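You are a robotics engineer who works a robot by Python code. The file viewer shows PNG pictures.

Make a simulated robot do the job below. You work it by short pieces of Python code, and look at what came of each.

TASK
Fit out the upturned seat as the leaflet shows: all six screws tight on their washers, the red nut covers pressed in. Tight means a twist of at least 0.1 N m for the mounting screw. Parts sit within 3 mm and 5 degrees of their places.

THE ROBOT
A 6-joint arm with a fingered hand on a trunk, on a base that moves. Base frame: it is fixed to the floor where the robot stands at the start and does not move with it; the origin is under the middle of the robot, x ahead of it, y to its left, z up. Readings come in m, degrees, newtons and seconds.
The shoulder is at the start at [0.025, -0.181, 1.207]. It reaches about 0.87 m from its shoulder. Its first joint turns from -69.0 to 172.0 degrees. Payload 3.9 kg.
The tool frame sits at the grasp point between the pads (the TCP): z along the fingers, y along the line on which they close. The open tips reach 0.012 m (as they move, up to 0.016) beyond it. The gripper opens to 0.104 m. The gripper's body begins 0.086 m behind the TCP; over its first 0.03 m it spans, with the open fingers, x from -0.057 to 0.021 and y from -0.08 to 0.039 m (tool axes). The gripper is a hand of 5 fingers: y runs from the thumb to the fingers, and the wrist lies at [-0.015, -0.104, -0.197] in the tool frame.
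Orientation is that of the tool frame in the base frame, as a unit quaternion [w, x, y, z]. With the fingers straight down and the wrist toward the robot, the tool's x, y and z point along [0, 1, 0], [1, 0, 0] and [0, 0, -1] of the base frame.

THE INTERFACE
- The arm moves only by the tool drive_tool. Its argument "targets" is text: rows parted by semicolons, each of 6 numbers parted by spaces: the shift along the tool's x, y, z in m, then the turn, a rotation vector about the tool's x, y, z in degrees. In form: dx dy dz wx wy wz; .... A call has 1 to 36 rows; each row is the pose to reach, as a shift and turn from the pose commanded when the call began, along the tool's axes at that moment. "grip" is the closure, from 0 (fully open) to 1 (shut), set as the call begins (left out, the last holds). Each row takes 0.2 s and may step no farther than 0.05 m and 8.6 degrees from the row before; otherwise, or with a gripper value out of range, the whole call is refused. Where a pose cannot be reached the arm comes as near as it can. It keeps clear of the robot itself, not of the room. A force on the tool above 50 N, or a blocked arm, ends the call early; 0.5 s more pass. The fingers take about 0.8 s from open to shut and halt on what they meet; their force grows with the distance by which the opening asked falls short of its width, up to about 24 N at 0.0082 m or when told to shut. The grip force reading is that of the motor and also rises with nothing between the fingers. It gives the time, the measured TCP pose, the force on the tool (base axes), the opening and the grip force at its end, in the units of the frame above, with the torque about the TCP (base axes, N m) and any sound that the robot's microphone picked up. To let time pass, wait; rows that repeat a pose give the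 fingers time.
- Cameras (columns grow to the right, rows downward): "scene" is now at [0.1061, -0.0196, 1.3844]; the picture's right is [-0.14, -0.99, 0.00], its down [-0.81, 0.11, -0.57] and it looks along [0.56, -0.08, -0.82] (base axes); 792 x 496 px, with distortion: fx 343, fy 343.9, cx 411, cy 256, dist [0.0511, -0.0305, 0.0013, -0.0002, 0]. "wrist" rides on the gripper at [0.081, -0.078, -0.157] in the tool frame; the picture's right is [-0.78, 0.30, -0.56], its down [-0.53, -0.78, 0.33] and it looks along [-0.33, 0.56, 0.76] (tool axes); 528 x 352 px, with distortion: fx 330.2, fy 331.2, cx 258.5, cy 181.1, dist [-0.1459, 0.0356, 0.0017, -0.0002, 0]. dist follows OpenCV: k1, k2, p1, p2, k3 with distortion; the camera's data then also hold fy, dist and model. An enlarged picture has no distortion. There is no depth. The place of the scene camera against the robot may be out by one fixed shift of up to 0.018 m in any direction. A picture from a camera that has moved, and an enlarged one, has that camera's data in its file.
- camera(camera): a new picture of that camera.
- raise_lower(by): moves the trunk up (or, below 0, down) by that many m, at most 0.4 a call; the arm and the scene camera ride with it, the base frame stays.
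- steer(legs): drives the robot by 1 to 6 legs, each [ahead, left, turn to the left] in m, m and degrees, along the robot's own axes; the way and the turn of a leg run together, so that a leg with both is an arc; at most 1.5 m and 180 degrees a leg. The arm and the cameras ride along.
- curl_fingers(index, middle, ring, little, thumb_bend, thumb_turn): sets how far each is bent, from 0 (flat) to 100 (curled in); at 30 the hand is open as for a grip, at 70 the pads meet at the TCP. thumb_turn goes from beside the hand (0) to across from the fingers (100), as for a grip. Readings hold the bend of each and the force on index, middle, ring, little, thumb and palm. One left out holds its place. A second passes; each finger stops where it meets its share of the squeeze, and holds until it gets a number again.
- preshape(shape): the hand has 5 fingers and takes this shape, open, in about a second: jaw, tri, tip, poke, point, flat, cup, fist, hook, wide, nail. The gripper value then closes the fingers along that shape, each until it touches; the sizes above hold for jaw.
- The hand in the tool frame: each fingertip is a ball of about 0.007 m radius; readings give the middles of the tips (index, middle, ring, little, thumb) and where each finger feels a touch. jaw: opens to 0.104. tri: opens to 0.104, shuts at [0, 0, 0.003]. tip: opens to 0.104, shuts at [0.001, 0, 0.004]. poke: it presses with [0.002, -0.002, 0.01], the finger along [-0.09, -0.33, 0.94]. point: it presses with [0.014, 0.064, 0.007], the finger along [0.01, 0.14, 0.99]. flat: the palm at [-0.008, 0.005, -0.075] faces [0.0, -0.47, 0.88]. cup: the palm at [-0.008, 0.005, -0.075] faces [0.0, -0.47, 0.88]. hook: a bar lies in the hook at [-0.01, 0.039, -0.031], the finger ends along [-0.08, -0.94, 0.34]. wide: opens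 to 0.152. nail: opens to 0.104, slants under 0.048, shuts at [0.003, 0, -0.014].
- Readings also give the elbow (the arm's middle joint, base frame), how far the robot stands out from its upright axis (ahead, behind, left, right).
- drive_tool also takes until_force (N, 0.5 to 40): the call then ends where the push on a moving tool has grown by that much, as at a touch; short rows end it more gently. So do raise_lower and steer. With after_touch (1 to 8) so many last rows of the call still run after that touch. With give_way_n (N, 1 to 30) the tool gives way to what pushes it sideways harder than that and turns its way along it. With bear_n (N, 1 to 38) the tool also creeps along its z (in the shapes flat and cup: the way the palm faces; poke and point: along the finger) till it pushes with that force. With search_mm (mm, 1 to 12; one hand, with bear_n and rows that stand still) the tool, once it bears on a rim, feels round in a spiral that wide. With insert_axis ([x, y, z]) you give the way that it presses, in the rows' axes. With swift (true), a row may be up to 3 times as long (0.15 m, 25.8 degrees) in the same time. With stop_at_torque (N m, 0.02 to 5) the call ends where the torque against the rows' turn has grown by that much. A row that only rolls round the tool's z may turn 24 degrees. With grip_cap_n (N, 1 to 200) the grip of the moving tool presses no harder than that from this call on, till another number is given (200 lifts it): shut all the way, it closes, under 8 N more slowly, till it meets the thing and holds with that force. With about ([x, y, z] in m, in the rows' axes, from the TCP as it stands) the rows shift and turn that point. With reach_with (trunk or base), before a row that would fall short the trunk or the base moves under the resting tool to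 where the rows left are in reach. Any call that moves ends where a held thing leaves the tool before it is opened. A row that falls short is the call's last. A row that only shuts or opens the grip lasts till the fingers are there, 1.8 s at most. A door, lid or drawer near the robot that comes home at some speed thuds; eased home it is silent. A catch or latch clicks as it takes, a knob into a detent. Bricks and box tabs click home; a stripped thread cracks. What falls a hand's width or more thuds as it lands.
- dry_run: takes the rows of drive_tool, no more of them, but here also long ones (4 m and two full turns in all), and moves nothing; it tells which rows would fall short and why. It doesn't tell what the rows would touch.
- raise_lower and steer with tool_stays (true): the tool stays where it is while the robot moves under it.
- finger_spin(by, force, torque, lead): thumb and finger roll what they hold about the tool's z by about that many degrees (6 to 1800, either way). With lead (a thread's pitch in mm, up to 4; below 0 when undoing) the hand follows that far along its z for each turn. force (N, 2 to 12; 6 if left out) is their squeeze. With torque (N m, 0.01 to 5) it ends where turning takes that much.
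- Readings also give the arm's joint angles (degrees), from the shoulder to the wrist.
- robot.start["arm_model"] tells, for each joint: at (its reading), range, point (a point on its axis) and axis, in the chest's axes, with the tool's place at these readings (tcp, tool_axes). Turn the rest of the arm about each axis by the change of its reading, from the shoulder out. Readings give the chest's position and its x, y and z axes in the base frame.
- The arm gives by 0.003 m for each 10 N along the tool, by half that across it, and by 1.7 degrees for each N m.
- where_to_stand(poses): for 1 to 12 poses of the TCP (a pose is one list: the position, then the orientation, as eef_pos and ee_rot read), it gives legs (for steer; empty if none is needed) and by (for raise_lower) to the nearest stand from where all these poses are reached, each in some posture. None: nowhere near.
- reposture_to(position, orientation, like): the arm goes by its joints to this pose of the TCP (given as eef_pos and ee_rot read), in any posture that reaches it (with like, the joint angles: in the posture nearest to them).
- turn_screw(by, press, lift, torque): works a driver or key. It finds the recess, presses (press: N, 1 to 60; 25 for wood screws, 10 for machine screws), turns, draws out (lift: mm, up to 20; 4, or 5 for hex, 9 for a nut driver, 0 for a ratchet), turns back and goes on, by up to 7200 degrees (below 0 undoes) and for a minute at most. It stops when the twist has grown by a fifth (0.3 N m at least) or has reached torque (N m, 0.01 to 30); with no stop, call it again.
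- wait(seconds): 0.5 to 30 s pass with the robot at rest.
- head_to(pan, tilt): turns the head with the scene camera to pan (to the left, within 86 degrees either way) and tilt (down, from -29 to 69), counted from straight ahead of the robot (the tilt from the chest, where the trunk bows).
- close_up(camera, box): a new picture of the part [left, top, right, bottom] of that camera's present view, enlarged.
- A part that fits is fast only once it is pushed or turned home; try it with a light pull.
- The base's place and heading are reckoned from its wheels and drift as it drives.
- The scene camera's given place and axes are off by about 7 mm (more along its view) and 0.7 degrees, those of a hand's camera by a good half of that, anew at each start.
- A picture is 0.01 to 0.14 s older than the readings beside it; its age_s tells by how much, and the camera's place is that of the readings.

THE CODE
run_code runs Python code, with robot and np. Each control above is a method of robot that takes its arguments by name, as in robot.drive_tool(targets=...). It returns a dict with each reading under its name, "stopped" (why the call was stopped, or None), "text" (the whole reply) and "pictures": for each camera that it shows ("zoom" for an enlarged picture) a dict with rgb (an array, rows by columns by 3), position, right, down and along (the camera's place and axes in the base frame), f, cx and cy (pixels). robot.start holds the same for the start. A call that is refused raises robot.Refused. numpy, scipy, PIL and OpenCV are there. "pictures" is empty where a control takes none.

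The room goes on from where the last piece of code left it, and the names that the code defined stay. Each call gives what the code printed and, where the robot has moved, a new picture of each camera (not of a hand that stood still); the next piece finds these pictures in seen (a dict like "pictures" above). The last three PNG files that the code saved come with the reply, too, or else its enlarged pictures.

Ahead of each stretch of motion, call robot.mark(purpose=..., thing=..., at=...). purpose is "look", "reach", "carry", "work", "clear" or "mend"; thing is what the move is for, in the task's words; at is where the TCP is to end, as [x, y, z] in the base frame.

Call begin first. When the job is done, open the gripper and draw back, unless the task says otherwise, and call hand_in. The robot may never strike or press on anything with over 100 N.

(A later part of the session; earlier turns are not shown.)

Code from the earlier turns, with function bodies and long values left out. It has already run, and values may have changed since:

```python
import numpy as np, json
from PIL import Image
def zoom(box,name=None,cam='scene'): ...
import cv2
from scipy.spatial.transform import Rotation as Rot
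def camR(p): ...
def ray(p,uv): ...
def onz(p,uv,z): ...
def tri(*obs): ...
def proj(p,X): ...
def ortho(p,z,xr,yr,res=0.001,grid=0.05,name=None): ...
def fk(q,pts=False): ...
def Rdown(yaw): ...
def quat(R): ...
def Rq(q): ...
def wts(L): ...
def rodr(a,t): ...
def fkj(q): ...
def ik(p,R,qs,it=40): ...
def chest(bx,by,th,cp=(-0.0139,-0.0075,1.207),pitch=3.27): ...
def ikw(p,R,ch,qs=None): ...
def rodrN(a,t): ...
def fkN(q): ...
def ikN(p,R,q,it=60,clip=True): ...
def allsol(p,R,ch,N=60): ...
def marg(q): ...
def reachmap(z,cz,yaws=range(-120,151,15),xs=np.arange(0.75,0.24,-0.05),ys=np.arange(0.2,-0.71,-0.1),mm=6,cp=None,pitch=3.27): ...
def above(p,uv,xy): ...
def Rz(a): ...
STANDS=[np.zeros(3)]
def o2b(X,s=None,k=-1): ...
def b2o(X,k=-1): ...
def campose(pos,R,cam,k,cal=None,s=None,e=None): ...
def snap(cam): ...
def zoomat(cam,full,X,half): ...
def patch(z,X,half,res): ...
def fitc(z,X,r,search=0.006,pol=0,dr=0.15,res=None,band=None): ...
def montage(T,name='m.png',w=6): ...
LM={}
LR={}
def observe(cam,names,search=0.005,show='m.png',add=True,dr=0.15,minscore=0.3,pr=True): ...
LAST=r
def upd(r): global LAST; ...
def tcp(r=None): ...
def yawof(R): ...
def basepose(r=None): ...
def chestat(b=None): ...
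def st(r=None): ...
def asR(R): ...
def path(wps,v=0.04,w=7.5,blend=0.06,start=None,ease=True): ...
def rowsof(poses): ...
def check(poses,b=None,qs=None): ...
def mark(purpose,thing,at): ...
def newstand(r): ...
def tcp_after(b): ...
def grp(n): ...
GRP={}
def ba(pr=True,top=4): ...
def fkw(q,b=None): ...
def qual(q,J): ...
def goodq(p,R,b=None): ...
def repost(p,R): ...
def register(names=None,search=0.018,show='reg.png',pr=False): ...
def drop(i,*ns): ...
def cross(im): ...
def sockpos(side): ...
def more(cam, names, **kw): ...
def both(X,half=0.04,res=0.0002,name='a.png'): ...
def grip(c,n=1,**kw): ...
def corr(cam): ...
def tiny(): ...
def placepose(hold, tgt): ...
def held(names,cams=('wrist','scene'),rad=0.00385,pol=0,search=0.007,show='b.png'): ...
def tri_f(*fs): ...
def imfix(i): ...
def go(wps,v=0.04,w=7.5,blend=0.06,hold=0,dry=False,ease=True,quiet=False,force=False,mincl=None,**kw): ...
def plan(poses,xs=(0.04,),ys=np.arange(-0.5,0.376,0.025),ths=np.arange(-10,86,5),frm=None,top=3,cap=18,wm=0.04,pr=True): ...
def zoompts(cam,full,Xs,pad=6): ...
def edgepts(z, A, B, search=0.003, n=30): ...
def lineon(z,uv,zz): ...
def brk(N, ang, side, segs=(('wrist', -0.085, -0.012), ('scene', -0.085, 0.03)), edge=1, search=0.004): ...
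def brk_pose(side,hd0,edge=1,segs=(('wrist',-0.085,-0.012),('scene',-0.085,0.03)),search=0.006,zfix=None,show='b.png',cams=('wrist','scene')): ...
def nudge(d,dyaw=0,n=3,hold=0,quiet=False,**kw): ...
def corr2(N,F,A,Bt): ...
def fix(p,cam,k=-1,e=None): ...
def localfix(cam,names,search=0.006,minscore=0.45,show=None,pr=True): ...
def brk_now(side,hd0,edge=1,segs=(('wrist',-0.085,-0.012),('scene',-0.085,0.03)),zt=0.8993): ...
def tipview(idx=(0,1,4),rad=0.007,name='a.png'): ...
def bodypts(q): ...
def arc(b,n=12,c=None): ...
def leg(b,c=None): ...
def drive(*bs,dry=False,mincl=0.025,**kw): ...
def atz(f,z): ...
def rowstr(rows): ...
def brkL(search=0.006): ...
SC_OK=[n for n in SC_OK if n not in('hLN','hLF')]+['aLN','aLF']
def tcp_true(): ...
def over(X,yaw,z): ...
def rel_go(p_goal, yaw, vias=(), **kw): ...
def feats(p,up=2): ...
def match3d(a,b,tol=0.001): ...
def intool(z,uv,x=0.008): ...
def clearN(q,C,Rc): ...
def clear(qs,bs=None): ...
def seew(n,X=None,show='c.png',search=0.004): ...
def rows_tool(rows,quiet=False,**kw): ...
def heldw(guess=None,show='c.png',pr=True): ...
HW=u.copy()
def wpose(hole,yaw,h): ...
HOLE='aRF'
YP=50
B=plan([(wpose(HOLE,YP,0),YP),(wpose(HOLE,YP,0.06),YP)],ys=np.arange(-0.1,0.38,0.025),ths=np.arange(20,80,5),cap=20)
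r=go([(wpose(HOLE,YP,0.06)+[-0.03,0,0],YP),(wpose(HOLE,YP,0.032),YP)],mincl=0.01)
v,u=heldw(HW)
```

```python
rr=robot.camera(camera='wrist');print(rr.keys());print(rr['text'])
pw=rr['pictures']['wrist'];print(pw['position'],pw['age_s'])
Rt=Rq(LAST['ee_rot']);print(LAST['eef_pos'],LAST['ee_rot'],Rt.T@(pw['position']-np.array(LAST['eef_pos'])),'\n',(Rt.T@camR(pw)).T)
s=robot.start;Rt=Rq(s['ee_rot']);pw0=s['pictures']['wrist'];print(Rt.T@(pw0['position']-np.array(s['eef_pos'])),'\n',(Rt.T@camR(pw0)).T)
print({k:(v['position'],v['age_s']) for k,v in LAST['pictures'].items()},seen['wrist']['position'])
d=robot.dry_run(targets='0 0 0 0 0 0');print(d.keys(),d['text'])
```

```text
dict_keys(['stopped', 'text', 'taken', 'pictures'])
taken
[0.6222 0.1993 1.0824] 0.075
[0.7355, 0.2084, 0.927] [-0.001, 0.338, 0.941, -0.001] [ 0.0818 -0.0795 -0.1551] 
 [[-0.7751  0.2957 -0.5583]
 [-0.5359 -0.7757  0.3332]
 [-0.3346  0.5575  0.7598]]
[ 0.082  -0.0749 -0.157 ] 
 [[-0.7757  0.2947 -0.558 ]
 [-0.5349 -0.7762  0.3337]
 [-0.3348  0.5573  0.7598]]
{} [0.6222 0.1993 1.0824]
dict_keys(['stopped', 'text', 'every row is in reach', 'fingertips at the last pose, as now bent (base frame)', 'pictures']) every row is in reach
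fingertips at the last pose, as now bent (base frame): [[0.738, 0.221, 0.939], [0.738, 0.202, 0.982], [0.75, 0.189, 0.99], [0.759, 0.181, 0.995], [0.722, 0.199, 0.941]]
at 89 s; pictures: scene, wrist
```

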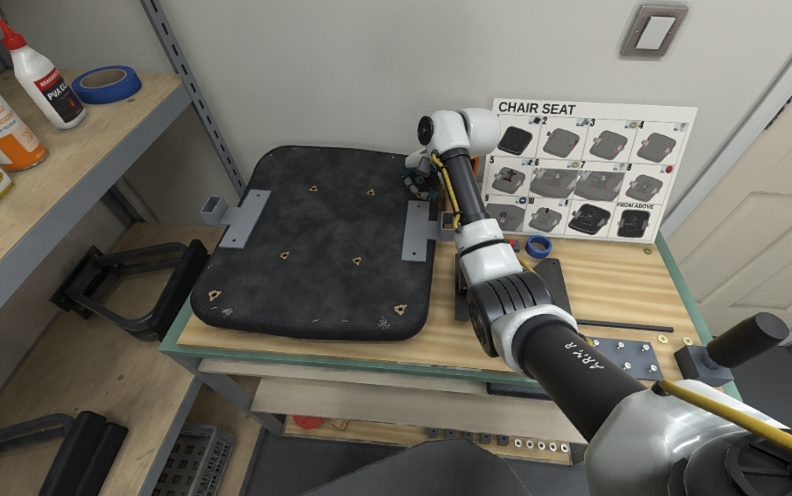

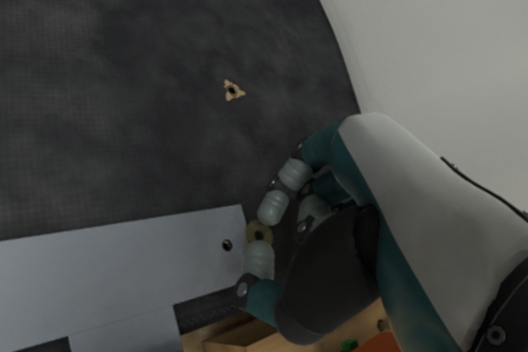

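```python
CT=np.array([0.081,-0.078,-0.157]);RCT=np.array([[-0.7754,0.2952,-0.5582],[-0.5354,-0.776,0.3335],[-0.3347,0.5574,0.7598]]).T
u_,s_,vt_=np.linalg.svd(RCT);RCT=u_@vt_
RAW=None
def upd(r):
    global LAST,RAW
    LAST=r;RAW=robot.camera(camera='wrist')['pictures']['wrist'];return r
upd(LAST)
def tcp(r=None):
    R=camR(RAW)@RCT.T;p=np.array(RAW['position'])-R@CT;return o2b(p),Rz(STANDS[-1][2])@R
def tcp_true():
    a=fix(RAW,'wrist',e=np.zeros(6));b=fix(RAW,'wrist');p,R=tcp();Re=camR(b)@camR(a).T
    return b['position']+Re@(p-a['position']),Re@R
def plate_edges(hole,X,show=None):
    # signed places of the bracket's edges, measured about the guess X of its hole
    side=hole[1];N,F=LM['a%sN'%side],LM['a%sF'%side];u=(F-N)/np.linalg.norm(F-N);v=np.array([-u[1],u[0],0]);s=1 if hole[2]=='F' else -1
    E={'end':(X+s*u*0.018-v*0.023,X+s*u*0.018+v*0.023,s*u),'left':(X+s*u*0.016+v*0.0245,X-s*u*0.04+v*0.0245,v),'right':(X+s*u*0.016-v*0.0245,X-s*u*0.04-v*0.0245,-v)}
    full=snap('wrist');z=zoompts('wrist',full,[e[i] for e in E.values() for i in(0,1)],8);out={};im=z['rgb'].copy()
    for k,(A,Bq,nv) in E.items():
        try: uv=edgepts(z,A,Bq,0.0028,40)
        except Exception: continue
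        if len(uv)<8: continue
        P=np.array([onz(z,w,X[2]) for w in uv]);d=P@nv;out[k]=(np.median(d),nv,len(uv),np.std(d))
        for w in uv: cv2.circle(im,(int(w[0]),int(w[1])),1,(255,0,255),-1)
    if show: Image.fromarray(im).save(show)
    return out
v,u=heldw(HW,show=None);HW=u.copy()
o=observe('wrist',[HOLE],search=0.006,show=None,dr=0.06,add=False);Xh=o[HOLE]['C']
E0=plate_edges(HOLE,Xh,'a.png');E0={k:(e[0]-Xh@e[1],e[2],e[3]) for k,e in E0.items()};print(E0)
p,R=tcp_true();print('hole in tool',R.T@(Xh-p))
localfix('scene',['mRF','mLF','mLN','mRN','cR','cL','aRN','aLN','aLF'],0.003,0.6)
fs=snap('scene');z=zoomat('scene',fs,LM[HOLE]+[0,0,0.015],0.02);Image.fromarray(z['rgb']).save('b.png')
```

```text
held washer rim [ 2.7  -1.15 -7.8 ] r 9.51 s 0.39 hole [ 2.51 -0.42 -7.8 ] r 3.38 s 0.69
aRF [0.7287 0.2042 0.8993] d(mm)=[-0.6   1.53] r=3.71 s=0.97
{'end': (np.float64(0.01832637202476295), 10, np.float64(0.0006284198739551545)), 'left': (np.float64(0.024853884894352835), 40, np.float64(3.9809899082829485e-05)), 'right': (np.float64(0.024781891162682063), 30, np.float64(3.378494689933196e-05))}
hole in tool [ 0.0044 -0.0006  0.0258]
localfix scene ['mRF', 'mLN', 'mRN', 'cR', 'aRN', 'aLN', 'aLF'] e/sig [-0.5 -0.  -0.5 -0.2 -2.1  0.4] max res 0.8
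at 89 s; pictures: a.png, b.png
```

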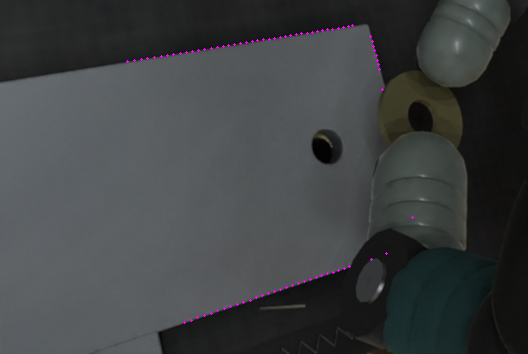

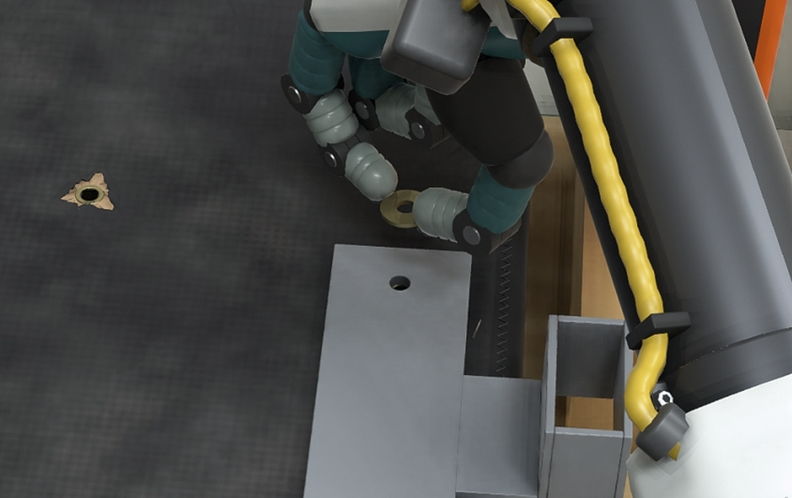

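```python
OFFS={'aRF':np.array([0,-0.0006,0]),'aRN':np.zeros(3),'aLN':np.array([0,0.0002,0]),'aLF':np.zeros(3)}
p,R=tcp_true();wn=p+R@HW;d=Xh+OFFS[HOLE]+[0,0,0.0018+0.0015]-wn;print(d)
v=R.T@d
r=rows_tool([v*np.array([a,a,b]) for a,b in[(0.4,0.2),(0.8,0.5),(1,0.78),(1,0.94),(1,1)]],until_force=2)
def wcheck(hole,show='a.png'):
    E=plate_edges(hole,Xh,show);X=Xh.copy()
    de={k:(e[0]-E0[k][0]-Xh@e[1]) for k,e in E.items() if k in E0 and e[2]>=8};print({k:(round(x*1000,2),E[k][2]) for k,x in de.items()})
    if 'end' in de: X=X+de['end']*E['end'][1]
    L=[de[k]*E[k][1] for k in('left','right') if k in de]
    if L: X=X+np.mean(L,0)
    v,u=heldw(HW,show='c.png');p,R=tcp_true();wn=p+R@u
    print('washer - target (mm)',((wn-X-OFFS[hole])*1000).round(2));return wn-X-OFFS[hole]
def wscene(hole,z,show='b.png'):
    localfix('scene',[n for n in['mRF','mLF','mLN','mRN','cR','cL','aRN','aRF','aLN','aLF'] if n!=hole and n in SC_OK],0.003,0.6,pr=False)
    X=LM[hole].copy();X[2]=z;zz=zoomat('scene',snap('scene'),X,0.014);f=fitc(zz,X,0.00335,0.003,0,0.05);g=fitc(zz,X,0.009,0.003,0,0.03)
    print('scene: hole',((f['C']-X-OFFS[hole])*1000).round(2),'s %.2f'%f['score'],'rim',((g['C']-X-OFFS[hole])*1000).round(2),'s %.2f'%g['score'])
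    if show: Image.fromarray(np.hstack([cv2.resize(f['tile'],(240,240)),cv2.resize(g['tile'],(240,240))])).save(show)
e=wcheck(HOLE);wscene(HOLE,LM[HOLE][2]+e[2])
```

```text
[-0.0017  0.0004 -0.0303]
t=90.9 p=[0.7296 0.2009 0.8957] yaw=49.77 tilt=[-0.15 -0.1 ] F=[-0.6, -0.1, -0.2] T=[-0.02, -0.01, 0.0] w=0.0097 gf=4.9 ff=[5.6, 0.0, 0.1, 0.0, 5.7, 0.0] q=[42, 10, 0, 68, 25, -76, -28] cz=1.272 stop=None
   > touch: [[0.0018, 0.0066, -0.0071], -, -, -, [-0.0001, -0.0101, -0.007]]
   > joints allow a turn about the tool's z of: [110.0, -40.0]
   > stops so far: 1
{'end': (np.float64(0.31), 25), 'left': (np.float64(-1.01), 40), 'right': (np.float64(1.22), 21)}
held washer rim [ 2.71 -1.1  -7.8 ] r 9.51 s 0.33 hole [ 2.51 -0.46 -7.8 ] r 3.39 s 0.63
washer - target (mm) [-1.56 -0.27  4.2 ]
scene: hole [-0.56 -0.24  0.  ] s 0.56 rim [-2.01 -0.5   0.  ] s 0.29
at 91 s; pictures: scene, wrist, a.png, c.png, b.png
```

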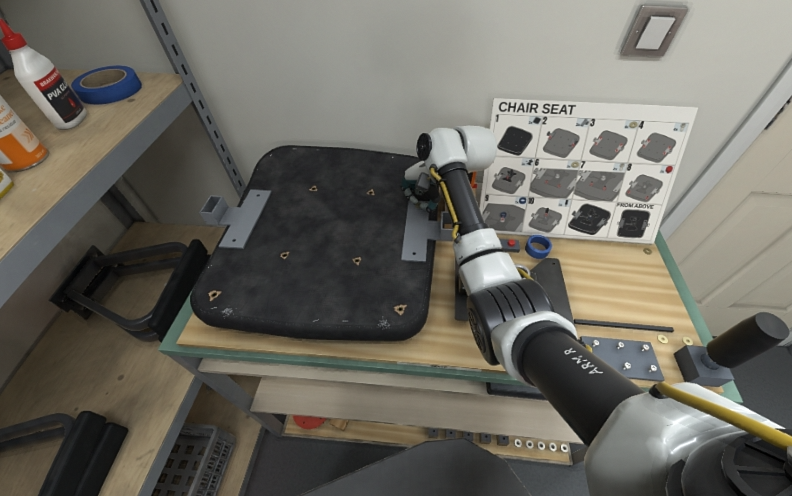

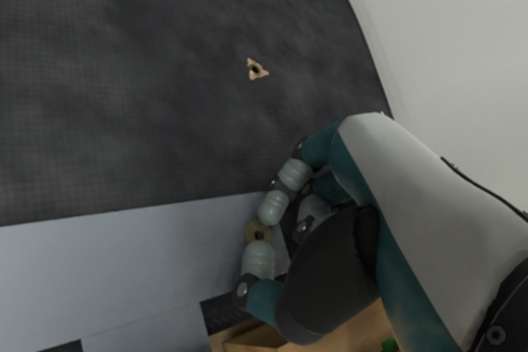

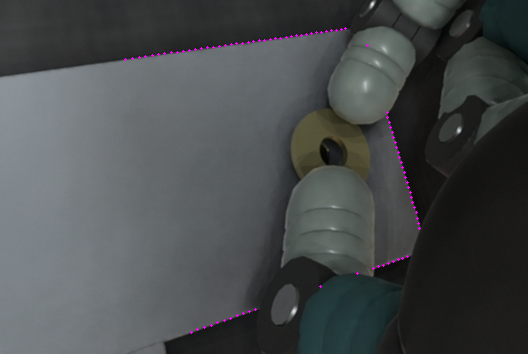

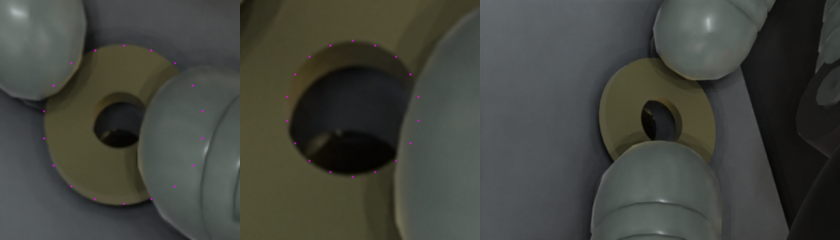

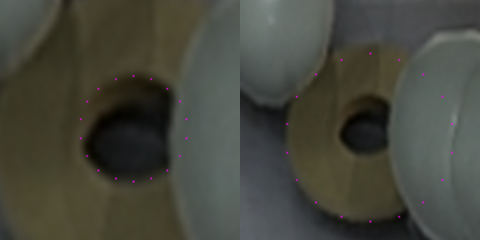

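```python
p,R=tcp_true();v=R.T@np.array([0.0011,0.0003,0])
r=rows_tool([v*0.7,v,v,v],bear_n=1.5)
e=wcheck(HOLE);wscene(HOLE,LM[HOLE][2]+0.0018)
```

```text
t=92.0 p=[0.7312 0.2019 0.8921] yaw=49.80 tilt=[-0.23 -0.09] F=[0.4, -1.0, -0.1] T=[-0.02, 0.04, 0.0] w=0.0097 gf=5.3 ff=[5.8, 0.0, 0.0, 0.0, 5.7, 0.1] q=[42, 10, 0, 67, 25, -76, -28] cz=1.272 stop=None
   > mean force: [-0.21, 0.09, 0.33]
   > touch: [[0.002, 0.0071, -0.0064], -, -, -, [0.0002, -0.0107, -0.0076]]
   > joints allow a turn about the tool's z of: [110.0, -30.0]
   > stops so far: 1
{'end': (np.float64(-0.38), 25), 'left': (np.float64(-0.73), 39), 'right': (np.float64(0.51), 20)}
held washer rim [ 2.66 -1.14 -7.8 ] r 9.49 s 0.33 hole [ 2.51 -0.44 -7.8 ] r 3.38 s 0.60
washer - target (mm) [0.72 0.21 0.64]
scene: hole [0.59 0.13 0.  ] s 0.61 rim [ 0.41 -0.2   0.  ] s 0.22
at 92 s; pictures: scene, wrist, a.png, c.png, b.png
```

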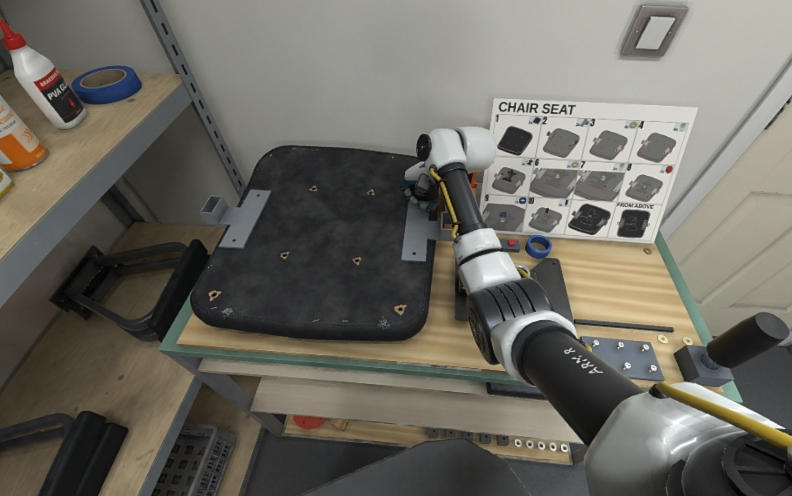

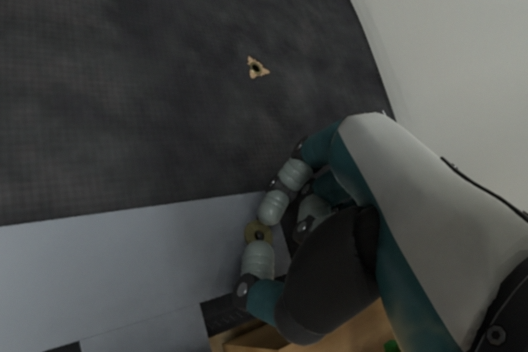

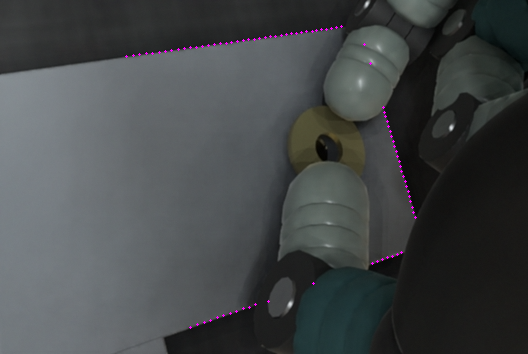

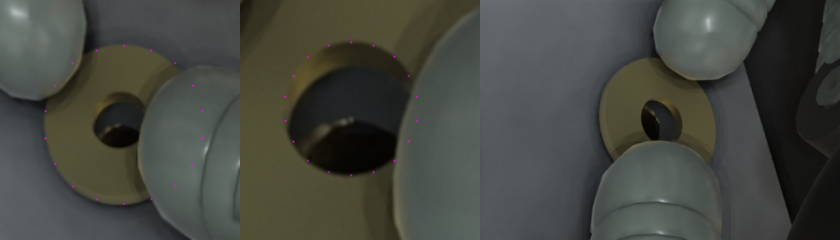

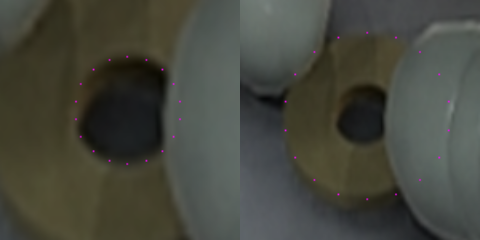

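```python
p,R=tcp_true();v=R.T@np.array([0.0004,0.0,0])
r=rows_tool([v+[0,0,0.0008],v+[0,0,0.001],v+[0,0,0.001],v+[0,0,0.001]],bear_n=1.5)
def wcheck(hole,zw=None,show='a.png'):
    E=plate_edges(hole,Xh,show);X=Xh.copy()
    de={k:(e[0]-E0[k][0]-Xh@e[1]) for k,e in E.items() if k in E0 and e[2]>=8};print({k:(round(float(x)*1000,2),E[k][2]) for k,x in de.items()})
    if 'end' in de: X=X+de['end']*E['end'][1]
    L=[de[k]*E[k][1] for k in('left','right') if k in de]
    if L: X=X+np.mean(L,0)
    v,u=heldw(HW,show='c.png');p,R=tcp_true();wn=p+R@u
    if zw is not None: c=fix(RAW,'wrist')['position'];wn=c+(wn-c)*(zw-c[2])/(wn[2]-c[2]);print('washer in tool at that height',(R.T@(wn-p)*1000).round(2))
    print('washer - target (mm)',((wn-X-OFFS[hole])*1000).round(2));return wn-X-OFFS[hole]
e=wcheck(HOLE,LM[HOLE][2]+0.0018,show=None);wscene(HOLE,LM[HOLE][2]+0.0018)
```

```text
t=93.0 p=[0.7309 0.2024 0.8924] yaw=49.78 tilt=[-0.12 -0.08] F=[1.2, -0.6, 2.5] T=[0.04, 0.01, 0.0] w=0.0098 gf=5.7 ff=[7.9, 0.1, 0.1, 0.1, 6.5, 0.1] q=[42, 10, 0, 67, 25, -75, -28] cz=1.272 stop=None
   > mean force: [-0.43, -0.3, 1.57]
   > touch: [[0.0027, 0.0086, -0.0074], -, -, -, [-0.0005, -0.0103, -0.0071]]
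   > joints allow a turn about the tool's z of: [110.0, -30.0]
   > stops so far: 1
{'end': (0.28, 23), 'left': (0.11, 39), 'right': (0.26, 19)}
held washer rim [ 2.52 -0.9  -7.8 ] r 9.27 s 0.29 hole [ 2.5  -0.53 -7.8 ] r 3.39 s 0.66
washer in tool at that height [ 2.94 -0.98 -8.66]
washer - target (mm) [-0.92  0.03  1.8 ]
scene: hole [-0.8 -0.1  0. ] s 0.51 rim [-2.21 -0.29  0.  ] s 0.28
at 93 s; pictures: scene, wrist, c.png, b.png
```

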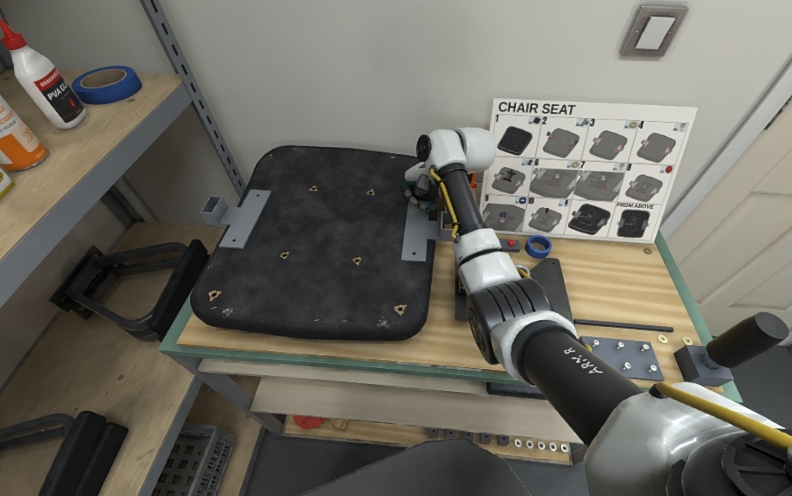

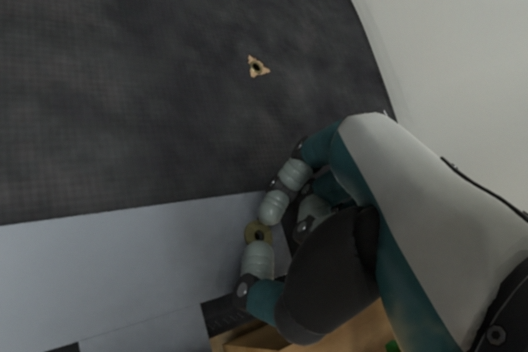

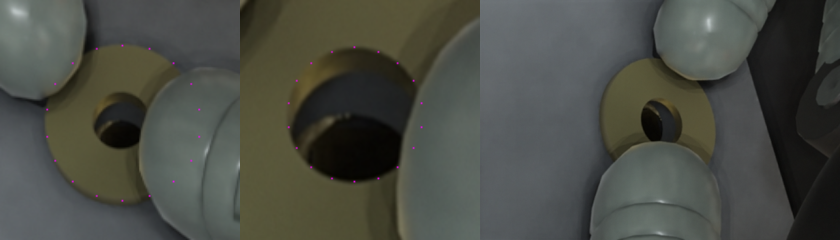

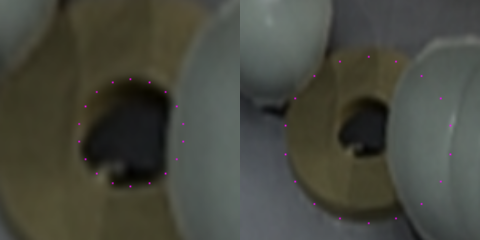

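```python
p,R=tcp_true();v=R.T@np.array([0.0009,0.0,0.0004])
r=rows_tool([v*0.6,v,v])
e=wcheck(HOLE,LM[HOLE][2]+0.0018,show=None)
def release_w(hole,up=0.03):
    p,R=tcp();mark('clear','washer',p+[0,0,up])
    r=rows_tool([[0,0,0],[0,0,0],[0,0,0]],grip=0.74)
    r=rows_tool([[0,0,-0.006],[0,0,-0.018],[0,0,-up]])
    return wfinal(hole)
def wfinal(hole,show='a.png'):
    X=LM[hole]+[0,0,0.0018];T=[];out={}
    localfix('scene',[n for n in['mRF','mLF','mLN','mRN','cR','cL','aRN','aRF','aLN','aLF'] if n!=hole and n in SC_OK],0.003,0.6,pr=False)
    E=plate_edges(hole,Xh);de={k:(e[0]-E0[k][0]-Xh@e[1]) for k,e in E.items() if k in E0 and e[2]>=8};Xw=Xh.copy()
    if 'end' in de: Xw=Xw+de['end']*E['end'][1]
    L=[de[k]*E[k][1] for k in('left','right') if k in de]
    if L: Xw=Xw+np.mean(L,0)
    for cam,ref in(('wrist',Xw),('scene',LM[hole])):
        zz=zoomat(cam,snap(cam),X,0.015)
        if zz is None: continue
        g=fitc(zz,X,0.009,0.004,0,0.02);f=fitc(zz,g['C'],0.00335,0.0015,0,0.05);T+=[cv2.resize(g['tile'],(240,240))]
        print(cam,'washer - target: hole',((f['C']-ref-OFFS[hole])*1000)[:2].round(2),'s %.2f'%f['score'],'rim',((g['C']-ref-OFFS[hole])*1000)[:2].round(2),'s %.2f'%g['score']);out[cam]=f['C']-ref+LM[hole]
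    Image.fromarray(np.hstack(T)).save(show);return out
if np.linalg.norm(e[:2])<0.0006: wf=release_w(HOLE)
```

```text
t=93.7 p=[0.7334 0.2026 0.8922] yaw=49.90 tilt=[-0.11 -0.  ] F=[0.0, 0.5, 2.0] T=[0.0, 0.02, 0.0] w=0.0097 gf=5.7 ff=[8.8, 0.1, 0.0, 0.0, 6.9, 0.0] q=[42, 10, 0, 66, 25, -75, -29] cz=1.274 stop=None
   > touch: [[0.0027, 0.0083, -0.007], -, -, -, [0.0004, -0.0097, -0.0072]]
   > joints allow a turn about the tool's z of: [110.0, -30.0]
   > stops so far: 1
{'end': (2.17, 23), 'left': (0.05, 40), 'right': (0.26, 21)}
held washer rim [ 2.56 -0.97 -7.8 ] r 9.23 s 0.29 hole [ 2.5  -0.64 -7.8 ] r 3.40 s 0.62
washer in tool at that height [ 3.08 -1.23 -8.91]
washer - target (mm) [-0.55  0.16  1.8 ]
t=95.5 p=[0.7327 0.2025 0.8898] yaw=49.73 tilt=[-0.25 -0.13] F=[0.0, 0.1, 0.4] T=[-0.03, 0.0, -0.02] w=0.0262 gf=0.1 ff=[0.1, 0.1, 0.1, 0.0, 0.0, 0.0] q=[42, 10, 0, 66, 25, -75, -29] cz=1.272 stop=None
   > mean force: [-0.48, 0.0, 1.18]
   > joints allow a turn about the tool's z of: [110.0, -30.0]
   > stops so far: 1
t=96.6 p=[0.7318 0.204  0.9227] yaw=49.85 tilt=[-0.16 -0.06] F=[-0.6, -0.6, 0.0] T=[-0.02, 0.0, -0.02] w=0.0266 gf=0.1 ff=[0.0, 0.0, 0.0, 0.0, 0.0, 0.0] q=[43, 10, 0, 70, 25, -80, -27] cz=1.272 stop=None
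   > joints allow a turn about the tool's z of: [110.0, -40.0]
   > stops so far: 1
wrist washer - target: hole [-0.16 -0.11] s 0.96 rim [-0.2  -0.13] s 0.77
scene washer - target: hole [-0.05 -0.2 ] s 0.93 rim [-0.04 -0.22] s 0.85
at 97 s; pictures: scene, wrist, c.png, a.png
```

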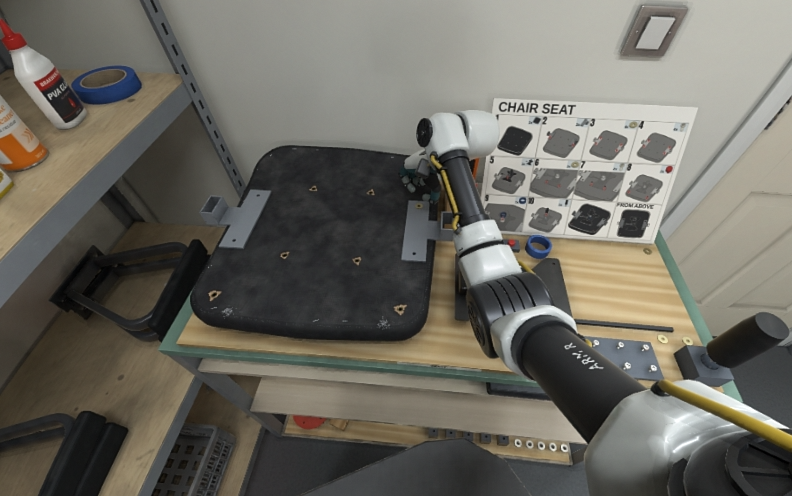

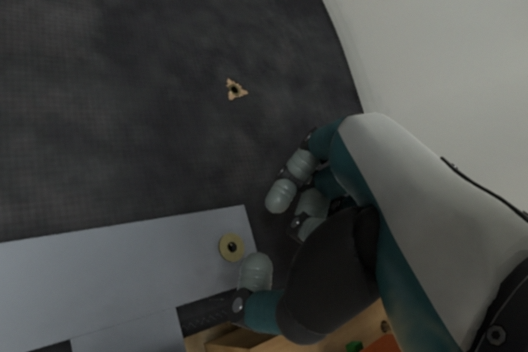

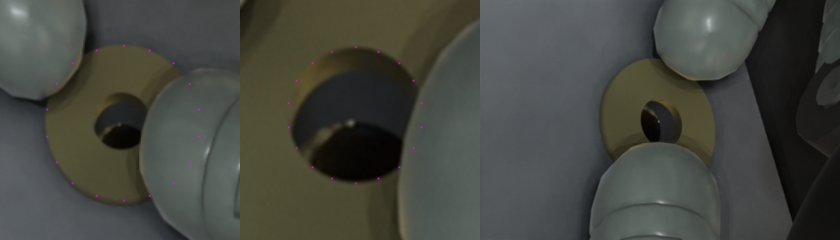

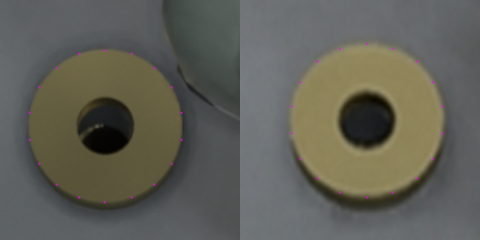

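```python
def placed(hole,wf):
    n='v'+hole[1:];LM[n]=np.mean(list(wf.values()),0);LM[n][2]=LM[hole][2]+0.0018;LR[n]=(0.00335,0);GRP[n]='wash2'
    if hole in SC_OK: SC_OK.remove(hole)
    SC_OK.append(n)
placed(HOLE,wf);SC_OK.remove('w3')
W='w4';YW=-75
B=plan([(over(LM[W],YW,0.808),YW),(LM[W]+[-0.04,0.02,0.12],-60)],xs=(0.04,0.055),ys=np.arange(-0.1,0.3,0.025),ths=np.arange(0,50,5),cap=18,wm=0.08,top=4)
Q=go([(np.array([0.70,0.19,0.975]),40),(np.array([0.66,0.0,0.99]),0),(np.array([0.66,-0.15,0.98]),-40)],dry=True);tiny()
```

```text
[ 0.055  0.1   25.   ] margin 13 clr 0.039 [[32, 37, 0, 39, -6, -69, 83], [4, 58, 0, 88, 22, -88, 84]]
[ 0.055  0.075 25.   ] margin 12 clr 0.025 [[30, 35, 0, 44, -7, -73, 85], [7, 54, 0, 90, 17, -92, 82]]
[ 0.055  0.125 25.   ] margin 11 clr 0.054 [[34, 38, 0, 33, -6, -64, 81], [1, 63, 0, 86, 26, -84, 84]]
[ 0.04   0.075 25.   ] margin 12 clr 0.023 [[37, 34, 0, 34, -10, -68, 84], [13, 51, 0, 85, 13, -91, 78]]
rows 14, model err 0.0002, quality 11 (end 11), clearance 0.028 hand-drivers at step 0, end q [7, 55, 0, 103, 21, -93, 71]
every row is in reach
at 97 s; pictures: scene, wrist, m.png
```

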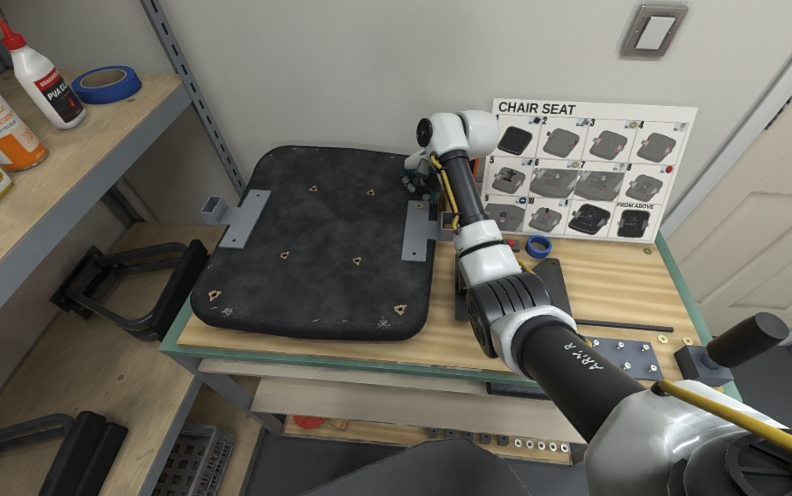

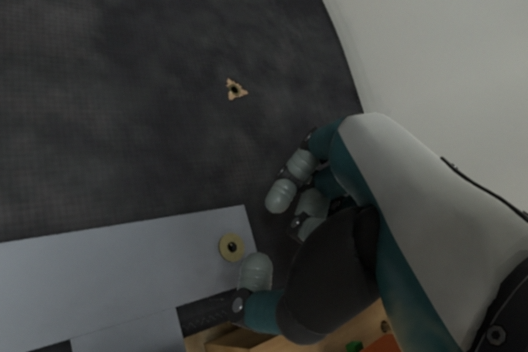

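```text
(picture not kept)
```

```python
def Rn(yaw): return Rdown(yaw)@Rot.from_euler('x',-1.2,degrees=True).as_matrix()
def over(X,yaw,z): R=Rn(yaw);p=np.array(X)-R@np.array([0.0025,-0.0008,-0.008]);p[2]=z;return p
mark('reach','washer',over(LM[W],YW,0.809))
r=go([(np.array([0.715,0.2,0.97]),45),(np.array([0.66,0.06,0.99]),5)],quiet=True)
r=drive((0.05,0.09,24))
o=register(show=None);ba(pr=False)
r=go([(LM[W]+[-0.05,0.06,0.15],-50),(LM[W]+[-0.008,0.003,0.07],Rn(YW)),(over(LM[W],YW,0.835),Rn(YW))],grip=0.73,mincl=0.005);print(r['fingertips'])
f=seew(W)
```

```text
sweep clearance 0.088 hand-drivers at step 0, base max x 0.050, tcp x max 0.666 end [ 0.666 -0.038  0.988] yaw 4 | base [ 0.0455  0.0875 24.2007]
t=100.2 p=[ 0.6674 -0.0384  0.987 ] yaw=4.27 tilt=[-0.3   0.12] F=[0.1, 0.3, 0.3] T=[0.02, -0.02, 0.0] w=0.0266 gf=0.0 ff=[0.0, 0.1, 0.0, 0.0, 0.0, 0.0] q=[24, 23, 0, 108, 10, -96, 22] cz=1.273 stop=None
   > stops so far: 1
registered on 13/13: shift at base [-0.4 -0.6] mm, turn -0.04 deg, rms 0.11 mm; out: []
t=104.1 p=[ 0.7094 -0.3453  0.8361] yaw=-75.12 tilt=[ 0.21 -1.2 ] F=[-0.1, -0.6, 0.1] T=[-0.02, -0.02, -0.02] w=0.0266 gf=0.1 ff=[0.0, 0.1, 0.1, 0.1, 0.0, 0.0] q=[31, 36, 0, 47, -8, -76, 83] cz=1.273 stop=None
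   > joints allow a turn about the tool's z of: [20.0, -110.0]
   > stops so far: 1
[[0.0022, 0.021, -0.0134], [-0.0093, -0.0034, -0.0469], [-0.0247, -0.007, -0.0553], [-0.0357, -0.0075, -0.0628], [0.0014, -0.0215, -0.0147]]
washer [ 0.7116 -0.3445  0.8172] r 8.99 s 0.54 hole d [-0.01 -0.02  0.  ] r 3.37 s 0.81 in tool [ 2.42 -0.67 18.94]
at 104 s; pictures: scene, wrist, c.png
```

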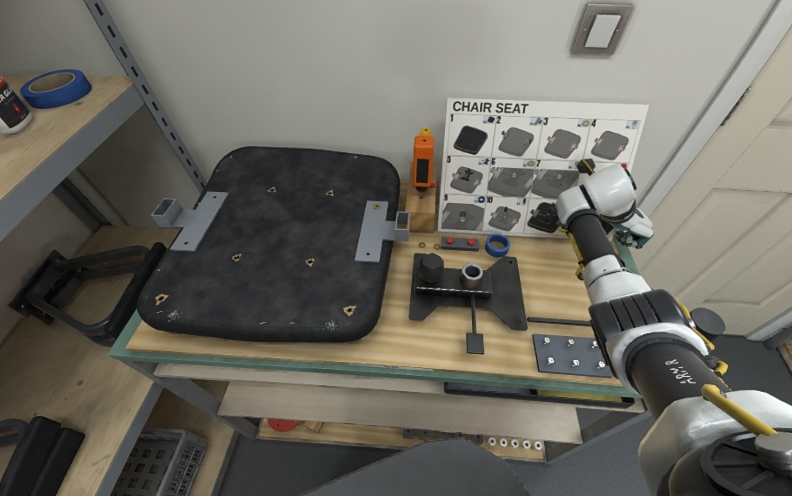

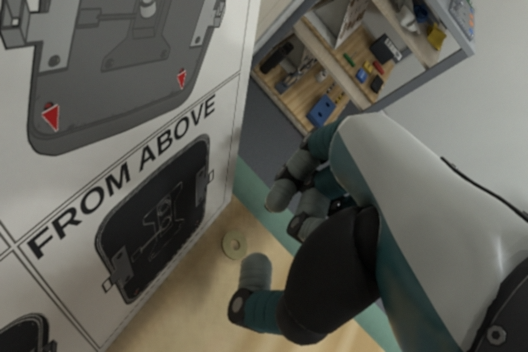

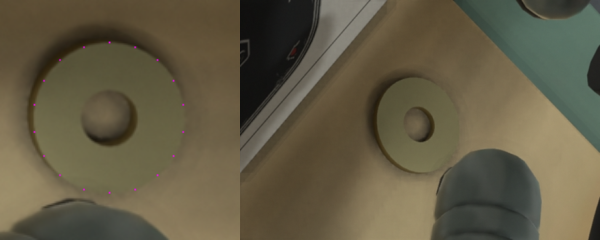

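```python
def nail_down(f,zt=0.8115):
    p,R=tcp_true();goal=f['C']-R@np.array([0.0025,-0.0008,-0.008]);goal[2]=zt;v=R.T@(goal-p)
    r=rows_tool([v*np.array([a,a,b]) for a,b in[(0.5,0.25),(1,0.6),(1,0.88),(1,1)]],quiet=True)
    if r['stopped']: return r
    return rows_tool([[0,0,0.0005]]*4,bear_n=3)
def nail_shut():
    r=rows_tool([[0,0,0]]*3,grip=1.0,grip_cap_n=5,bear_n=3)
    if 0.006<r['grip_width']<0.015:
        mark('carry','washer',LM[HOLE])
        r=rows_tool([[0,0,-0.004],[0,0,-0.012],[0,0,-0.02],[0,0,-0.028]]);return True
HOLE='aRN'
r=nail_down(f);f=seew(W,show='a.png')
p,R=tcp_true();v=R.T@(f['C']-p)
if abs(v[0]-0.0025)<0.0018 and abs(v[1])<0.003 and min(r['finger forces'][0],r['finger forces'][4])>0.3:
    if nail_shut(): v,u=heldw()
```

```text
t=106.6 p=[ 0.7096 -0.3463  0.8073] yaw=-75.03 tilt=[ 0.25 -1.05] F=[0.5, 0.0, 1.7] T=[-0.03, -0.01, 0.01] w=0.0279 gf=0.1 ff=[1.1, 0.0, 0.0, 0.0, 0.7, 0.1] q=[34, 34, 0, 39, -10, -70, 84] cz=1.273 stop=None
   > mean force: [-0.02, -0.09, 0.72]
   > touch: [[0.0062, 0.0173, -0.0062], -, -, -, [0.0007, -0.0216, -0.0066]]
   > joints allow a turn about the tool's z of: [10.0, -100.0]
   > stops so far: 1
washer [ 0.7119 -0.3443  0.8172] r 8.99 s 0.71 hole d [-0.01 -0.02  0.  ] r 3.35 s 0.92 in tool [ 2.79 -1.22 -9.86]
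t=108.2 p=[ 0.7107 -0.3492  0.8072] yaw=-75.11 tilt=[ 0.43 -1.22] F=[-0.9, -0.6, 4.8] T=[0.01, -0.01, 0.0] w=0.0116 gf=5.4 ff=[5.6, 0.0, 0.0, 0.0, 5.1, 0.0] q=[34, 34, 0, 38, -11, -70, 84] cz=1.273 stop=None
   > mean force: [0.06, -1.36, 3.17]
   > touch: [[0.004, 0.0055, -0.0065], -, -, -, [0.002, -0.0175, -0.0069]]
   > joints allow a turn about the tool's z of: [10.0, -100.0]
   > stops so far: 1
t=109.4 p=[ 0.7094 -0.3465  0.8322] yaw=-75.17 tilt=[ 0.26 -1.13] F=[0.6, -0.5, 0.5] T=[0.01, -0.03, 0.01] w=0.0097 gf=5.0 ff=[5.4, 0.1, 0.1, 0.1, 5.5, 0.0] q=[31, 36, 0, 47, -8, -76, 83] cz=1.273 stop=None
   > touch: [[0.0008, 0.0032, -0.0077], -, -, -, [-0.0004, -0.0135, -0.007]]
   > joints allow a turn about the tool's z of: [20.0, -110.0]
   > stops so far: 1
held washer rim [ 3.71 -4.34 -7.85] r 9.05 s 0.48 hole [ 3.71 -4.31 -7.85] r 3.43 s 0.91
at 109 s; pictures: scene, wrist, a.png, c.png
```

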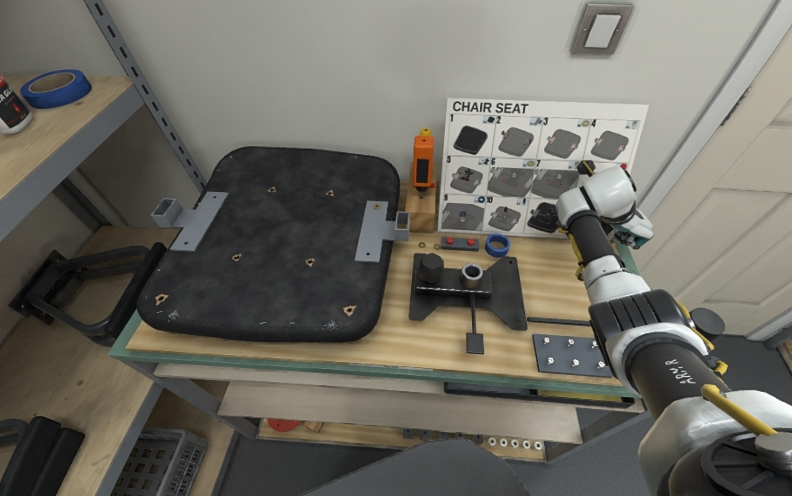

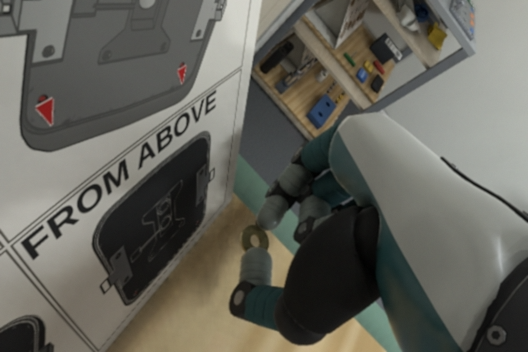

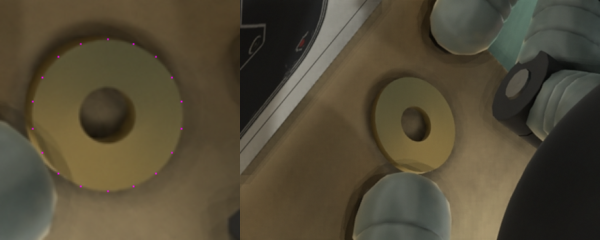

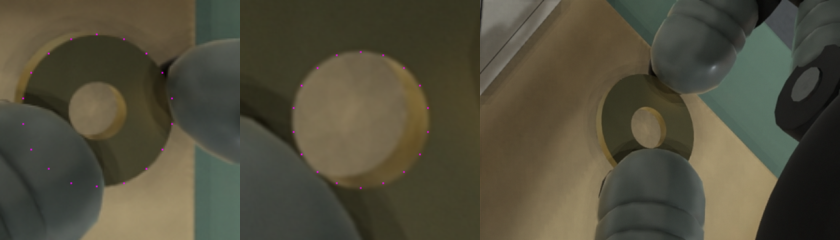

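```python
def heldw(guess=None,show='c.png',pr=True):
    p,R=tcp_true();g=np.array([0.0025,-0.002,-0.0083]) if guess is None else np.r_[guess[:2],-0.0083]
    X=p+R@g;z=zoomat('wrist',snap('wrist'),X,0.014);f=fitc(z,X,0.009,0.004,0,0.04);h=fitc(z,f['C'],0.00338,0.0015,0,0.04)
    v=R.T@(f['C']-p);u=R.T@(h['C']-p)
    if pr: print('held washer rim',(v*1000).round(2),'r %.2f s %.2f'%(f['r']*1000,f['score']),'hole',(u*1000).round(2),'r %.2f s %.2f'%(h['r']*1000,h['score']))
    if show: Image.fromarray(np.hstack([cv2.resize(h['tile'],(200,200)),cv2.resize(z['rgb'],(300,200),interpolation=cv2.INTER_AREA)])).save(show)
    return v,u
HW=heldw(u,show=None)[1];SC_OK.remove('w4');YP=45
B=plan([(wpose(HOLE,YP,0),YP),(wpose(HOLE,YP,0.06),YP)],ys=np.arange(-0.1,0.38,0.025),ths=np.arange(15,80,5),cap=18)
r=go([(np.array([0.685,-0.33,0.89]),-65),(np.array([0.64,-0.10,0.98]),15)],v=0.04,w=7,mincl=0.008,quiet=True)
r=drive(tuple(B))
o=register(show=None);ba(pr=False)
r=go([(wpose(HOLE,YP,0.07)+[0,-0.01,0],YP),(wpose(HOLE,YP,0.032),YP)],mincl=0.01)
def hover_measure():
    global HW,Xh,E0
    HW=heldw(HW)[1]
    o=observe('wrist',[HOLE],search=0.006,show='b.png',dr=0.06,add=False);Xh=o[HOLE]['C']
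    E0=plate_edges(HOLE,Xh,'a.png');E0={k:(e[0]-Xh@e[1],e[2],e[3]) for k,e in E0.items()};print({k:(round(float(e[0])*1000,2),e[1],round(float(e[2])*1000,2)) for k,e in E0.items()})
hover_measure()
```

```text
held washer rim [ 3.93 -4.56 -8.31] r 9.03 s 0.48 hole [ 3.95 -4.53 -8.3 ] r 3.43 s 0.90
[ 0.04  0.15 30.  ] margin 19 clr 0.074 [[15, 7, 0, 107, 15, -85, -11], [20, 8, 0, 113, 16, -96, -8]]
[ 0.04   0.125 35.   ] margin 20 clr 0.083 [[13, 10, 0, 109, 15, -84, -5], [19, 11, 0, 115, 17, -94, -3]]
[ 0.04   0.175 30.   ] margin 20 clr 0.078 [[13, 12, 0, 110, 20, -85, -9], [18, 14, 0, 115, 22, -95, -5]]
sweep clearance 0.056 elbow-column at step 0, base max x 0.045, tcp x max 0.649 end [0.649 0.025 0.98 ] yaw 21 | base [ 0.046   0.15   30.1435]
t=115.2 p=[0.6513 0.027  0.9802] yaw=21.27 tilt=[-0.01  0.06] F=[0.5, -1.2, 0.2] T=[0.01, -0.03, 0.01] w=0.0105 gf=2.9 ff=[2.9, 0.0, 0.1, 0.1, 2.9, 0.0] q=[7, 50, 0, 117, 37, -79, 29] cz=1.272 stop=None
   > touch: [[0.0023, 0.0036, -0.0069], -, -, -, [0.0031, -0.0134, -0.0081]]
   > stops so far: 1
registered on 19/19: shift at base [ 0.4 -0.3] mm, turn -0.09 deg, rms 0.12 mm; out: []
t=117.0 p=[0.5938 0.2011 0.9254] yaw=44.91 tilt=[-0.17 -0.05] F=[0.0, 0.1, 0.3] T=[0.01, -0.01, 0.02] w=0.0108 gf=3.0 ff=[4.2, 0.0, 0.0, 0.1, 4.1, 0.1] q=[18, 7, 0, 112, 15, -92, -9] cz=1.273 stop=None
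   > touch: [[0.001, 0.0027, -0.007], -, -, -, [0.0021, -0.0144, -0.008]]
   > joints allow a turn about the tool's z of: [40.0, -70.0]
   > stops so far: 1
held washer rim [ 4.01 -5.95 -8.3 ] r 9.59 s 0.45 hole [ 3.87 -5.3  -8.3 ] r 3.45 s 0.80
aRN [0.5883 0.2032 0.8993] d(mm)=[0.15 0.83] r=3.75 s=0.98
{'end': (18.43, 40, 0.04), 'left': (24.77, 40, 0.05), 'right': (24.74, 20, 0.07)}
at 117 s; pictures: scene, wrist, c.png, b.png, a.png
```

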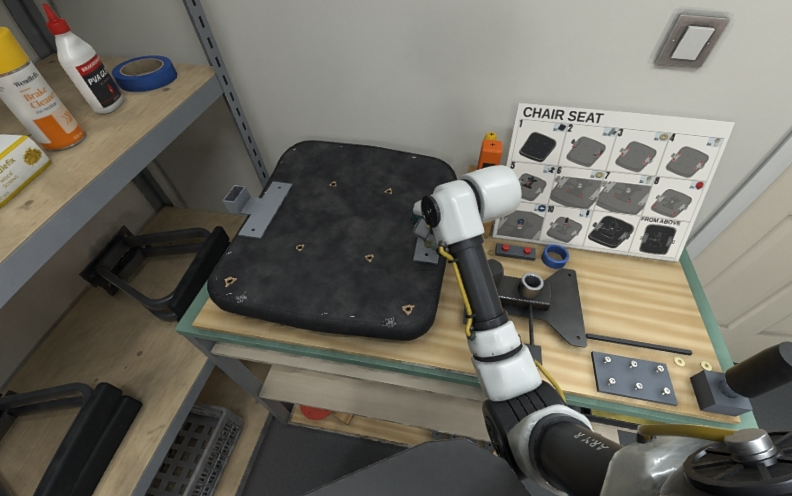

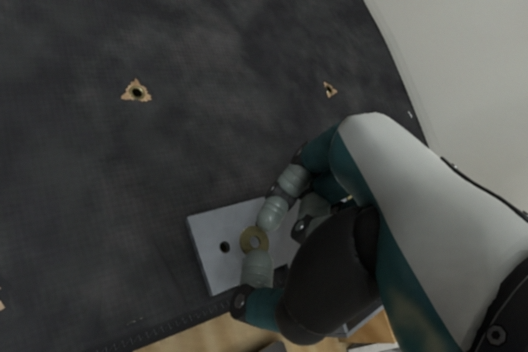

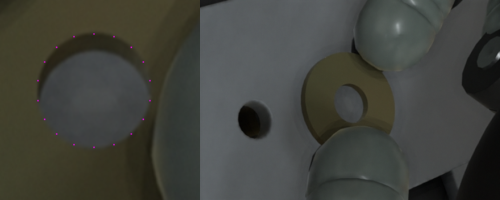

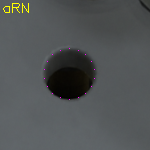

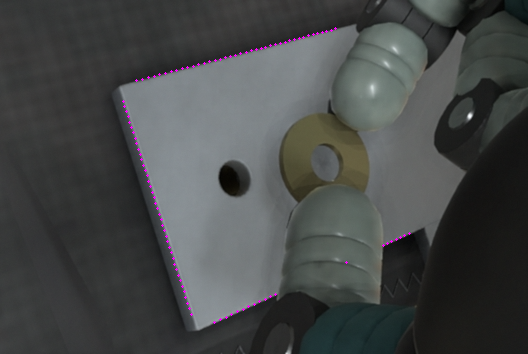

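```python
def wdown():
    p,R=tcp_true();wn=p+R@HW;d=Xh+OFFS[HOLE]+[0,0,0.0018+0.001]-wn;v=R.T@d;print('move',(d*1000).round(1))
    r=rows_tool([v*np.array([a,a,b]) for a,b in[(0.4,0.2),(0.8,0.5),(1,0.78),(1,0.94),(1,1)]],until_force=2,quiet=True)
    r=rows_tool([[0,0,0.0004]]*4,bear_n=1.5)
    return r
r=wdown();e=wcheck(HOLE,LM[HOLE][2]+0.0021);wscene(HOLE,LM[HOLE][2]+0.0021)
```

```text
move [  0.9   3.1 -31.6]
t=119.8 p=[0.5953 0.205  0.8919] yaw=44.85 tilt=[-0.05  0.07] F=[0.4, -0.1, 1.9] T=[0.01, -0.04, -0.01] w=0.0104 gf=3.1 ff=[6.0, 0.0, 0.0, 0.1, 4.2, 0.1] q=[16, 6, 0, 108, 14, -86, -11] cz=1.273 stop=None
   > mean force: [0.22, 0.02, 0.77]
   > touch: [[0.0027, 0.0057, -0.0069], -, -, -, [0.0001, -0.0137, -0.0081]]
   > joints allow a turn about the tool's z of: [40.0, -80.0]
   > stops so far: 1
{'end': (-0.36, 28), 'left': (1.36, 25), 'right': (-0.94, 14)}
held washer rim [ 3.88 -5.47 -8.3 ] r 9.26 s 0.36 hole [ 3.9  -5.17 -8.3 ] r 3.41 s 0.77
washer in tool at that height [ 4.51 -5.78 -9.5 ]
washer - target (mm) [-0.62 -0.26  2.1 ]
scene: hole [-0.6  -0.15  0.  ] s 0.83 rim [-1.56 -0.75  0.  ] s 0.23
at 120 s; pictures: scene, wrist, a.png, c.png, b.png
```

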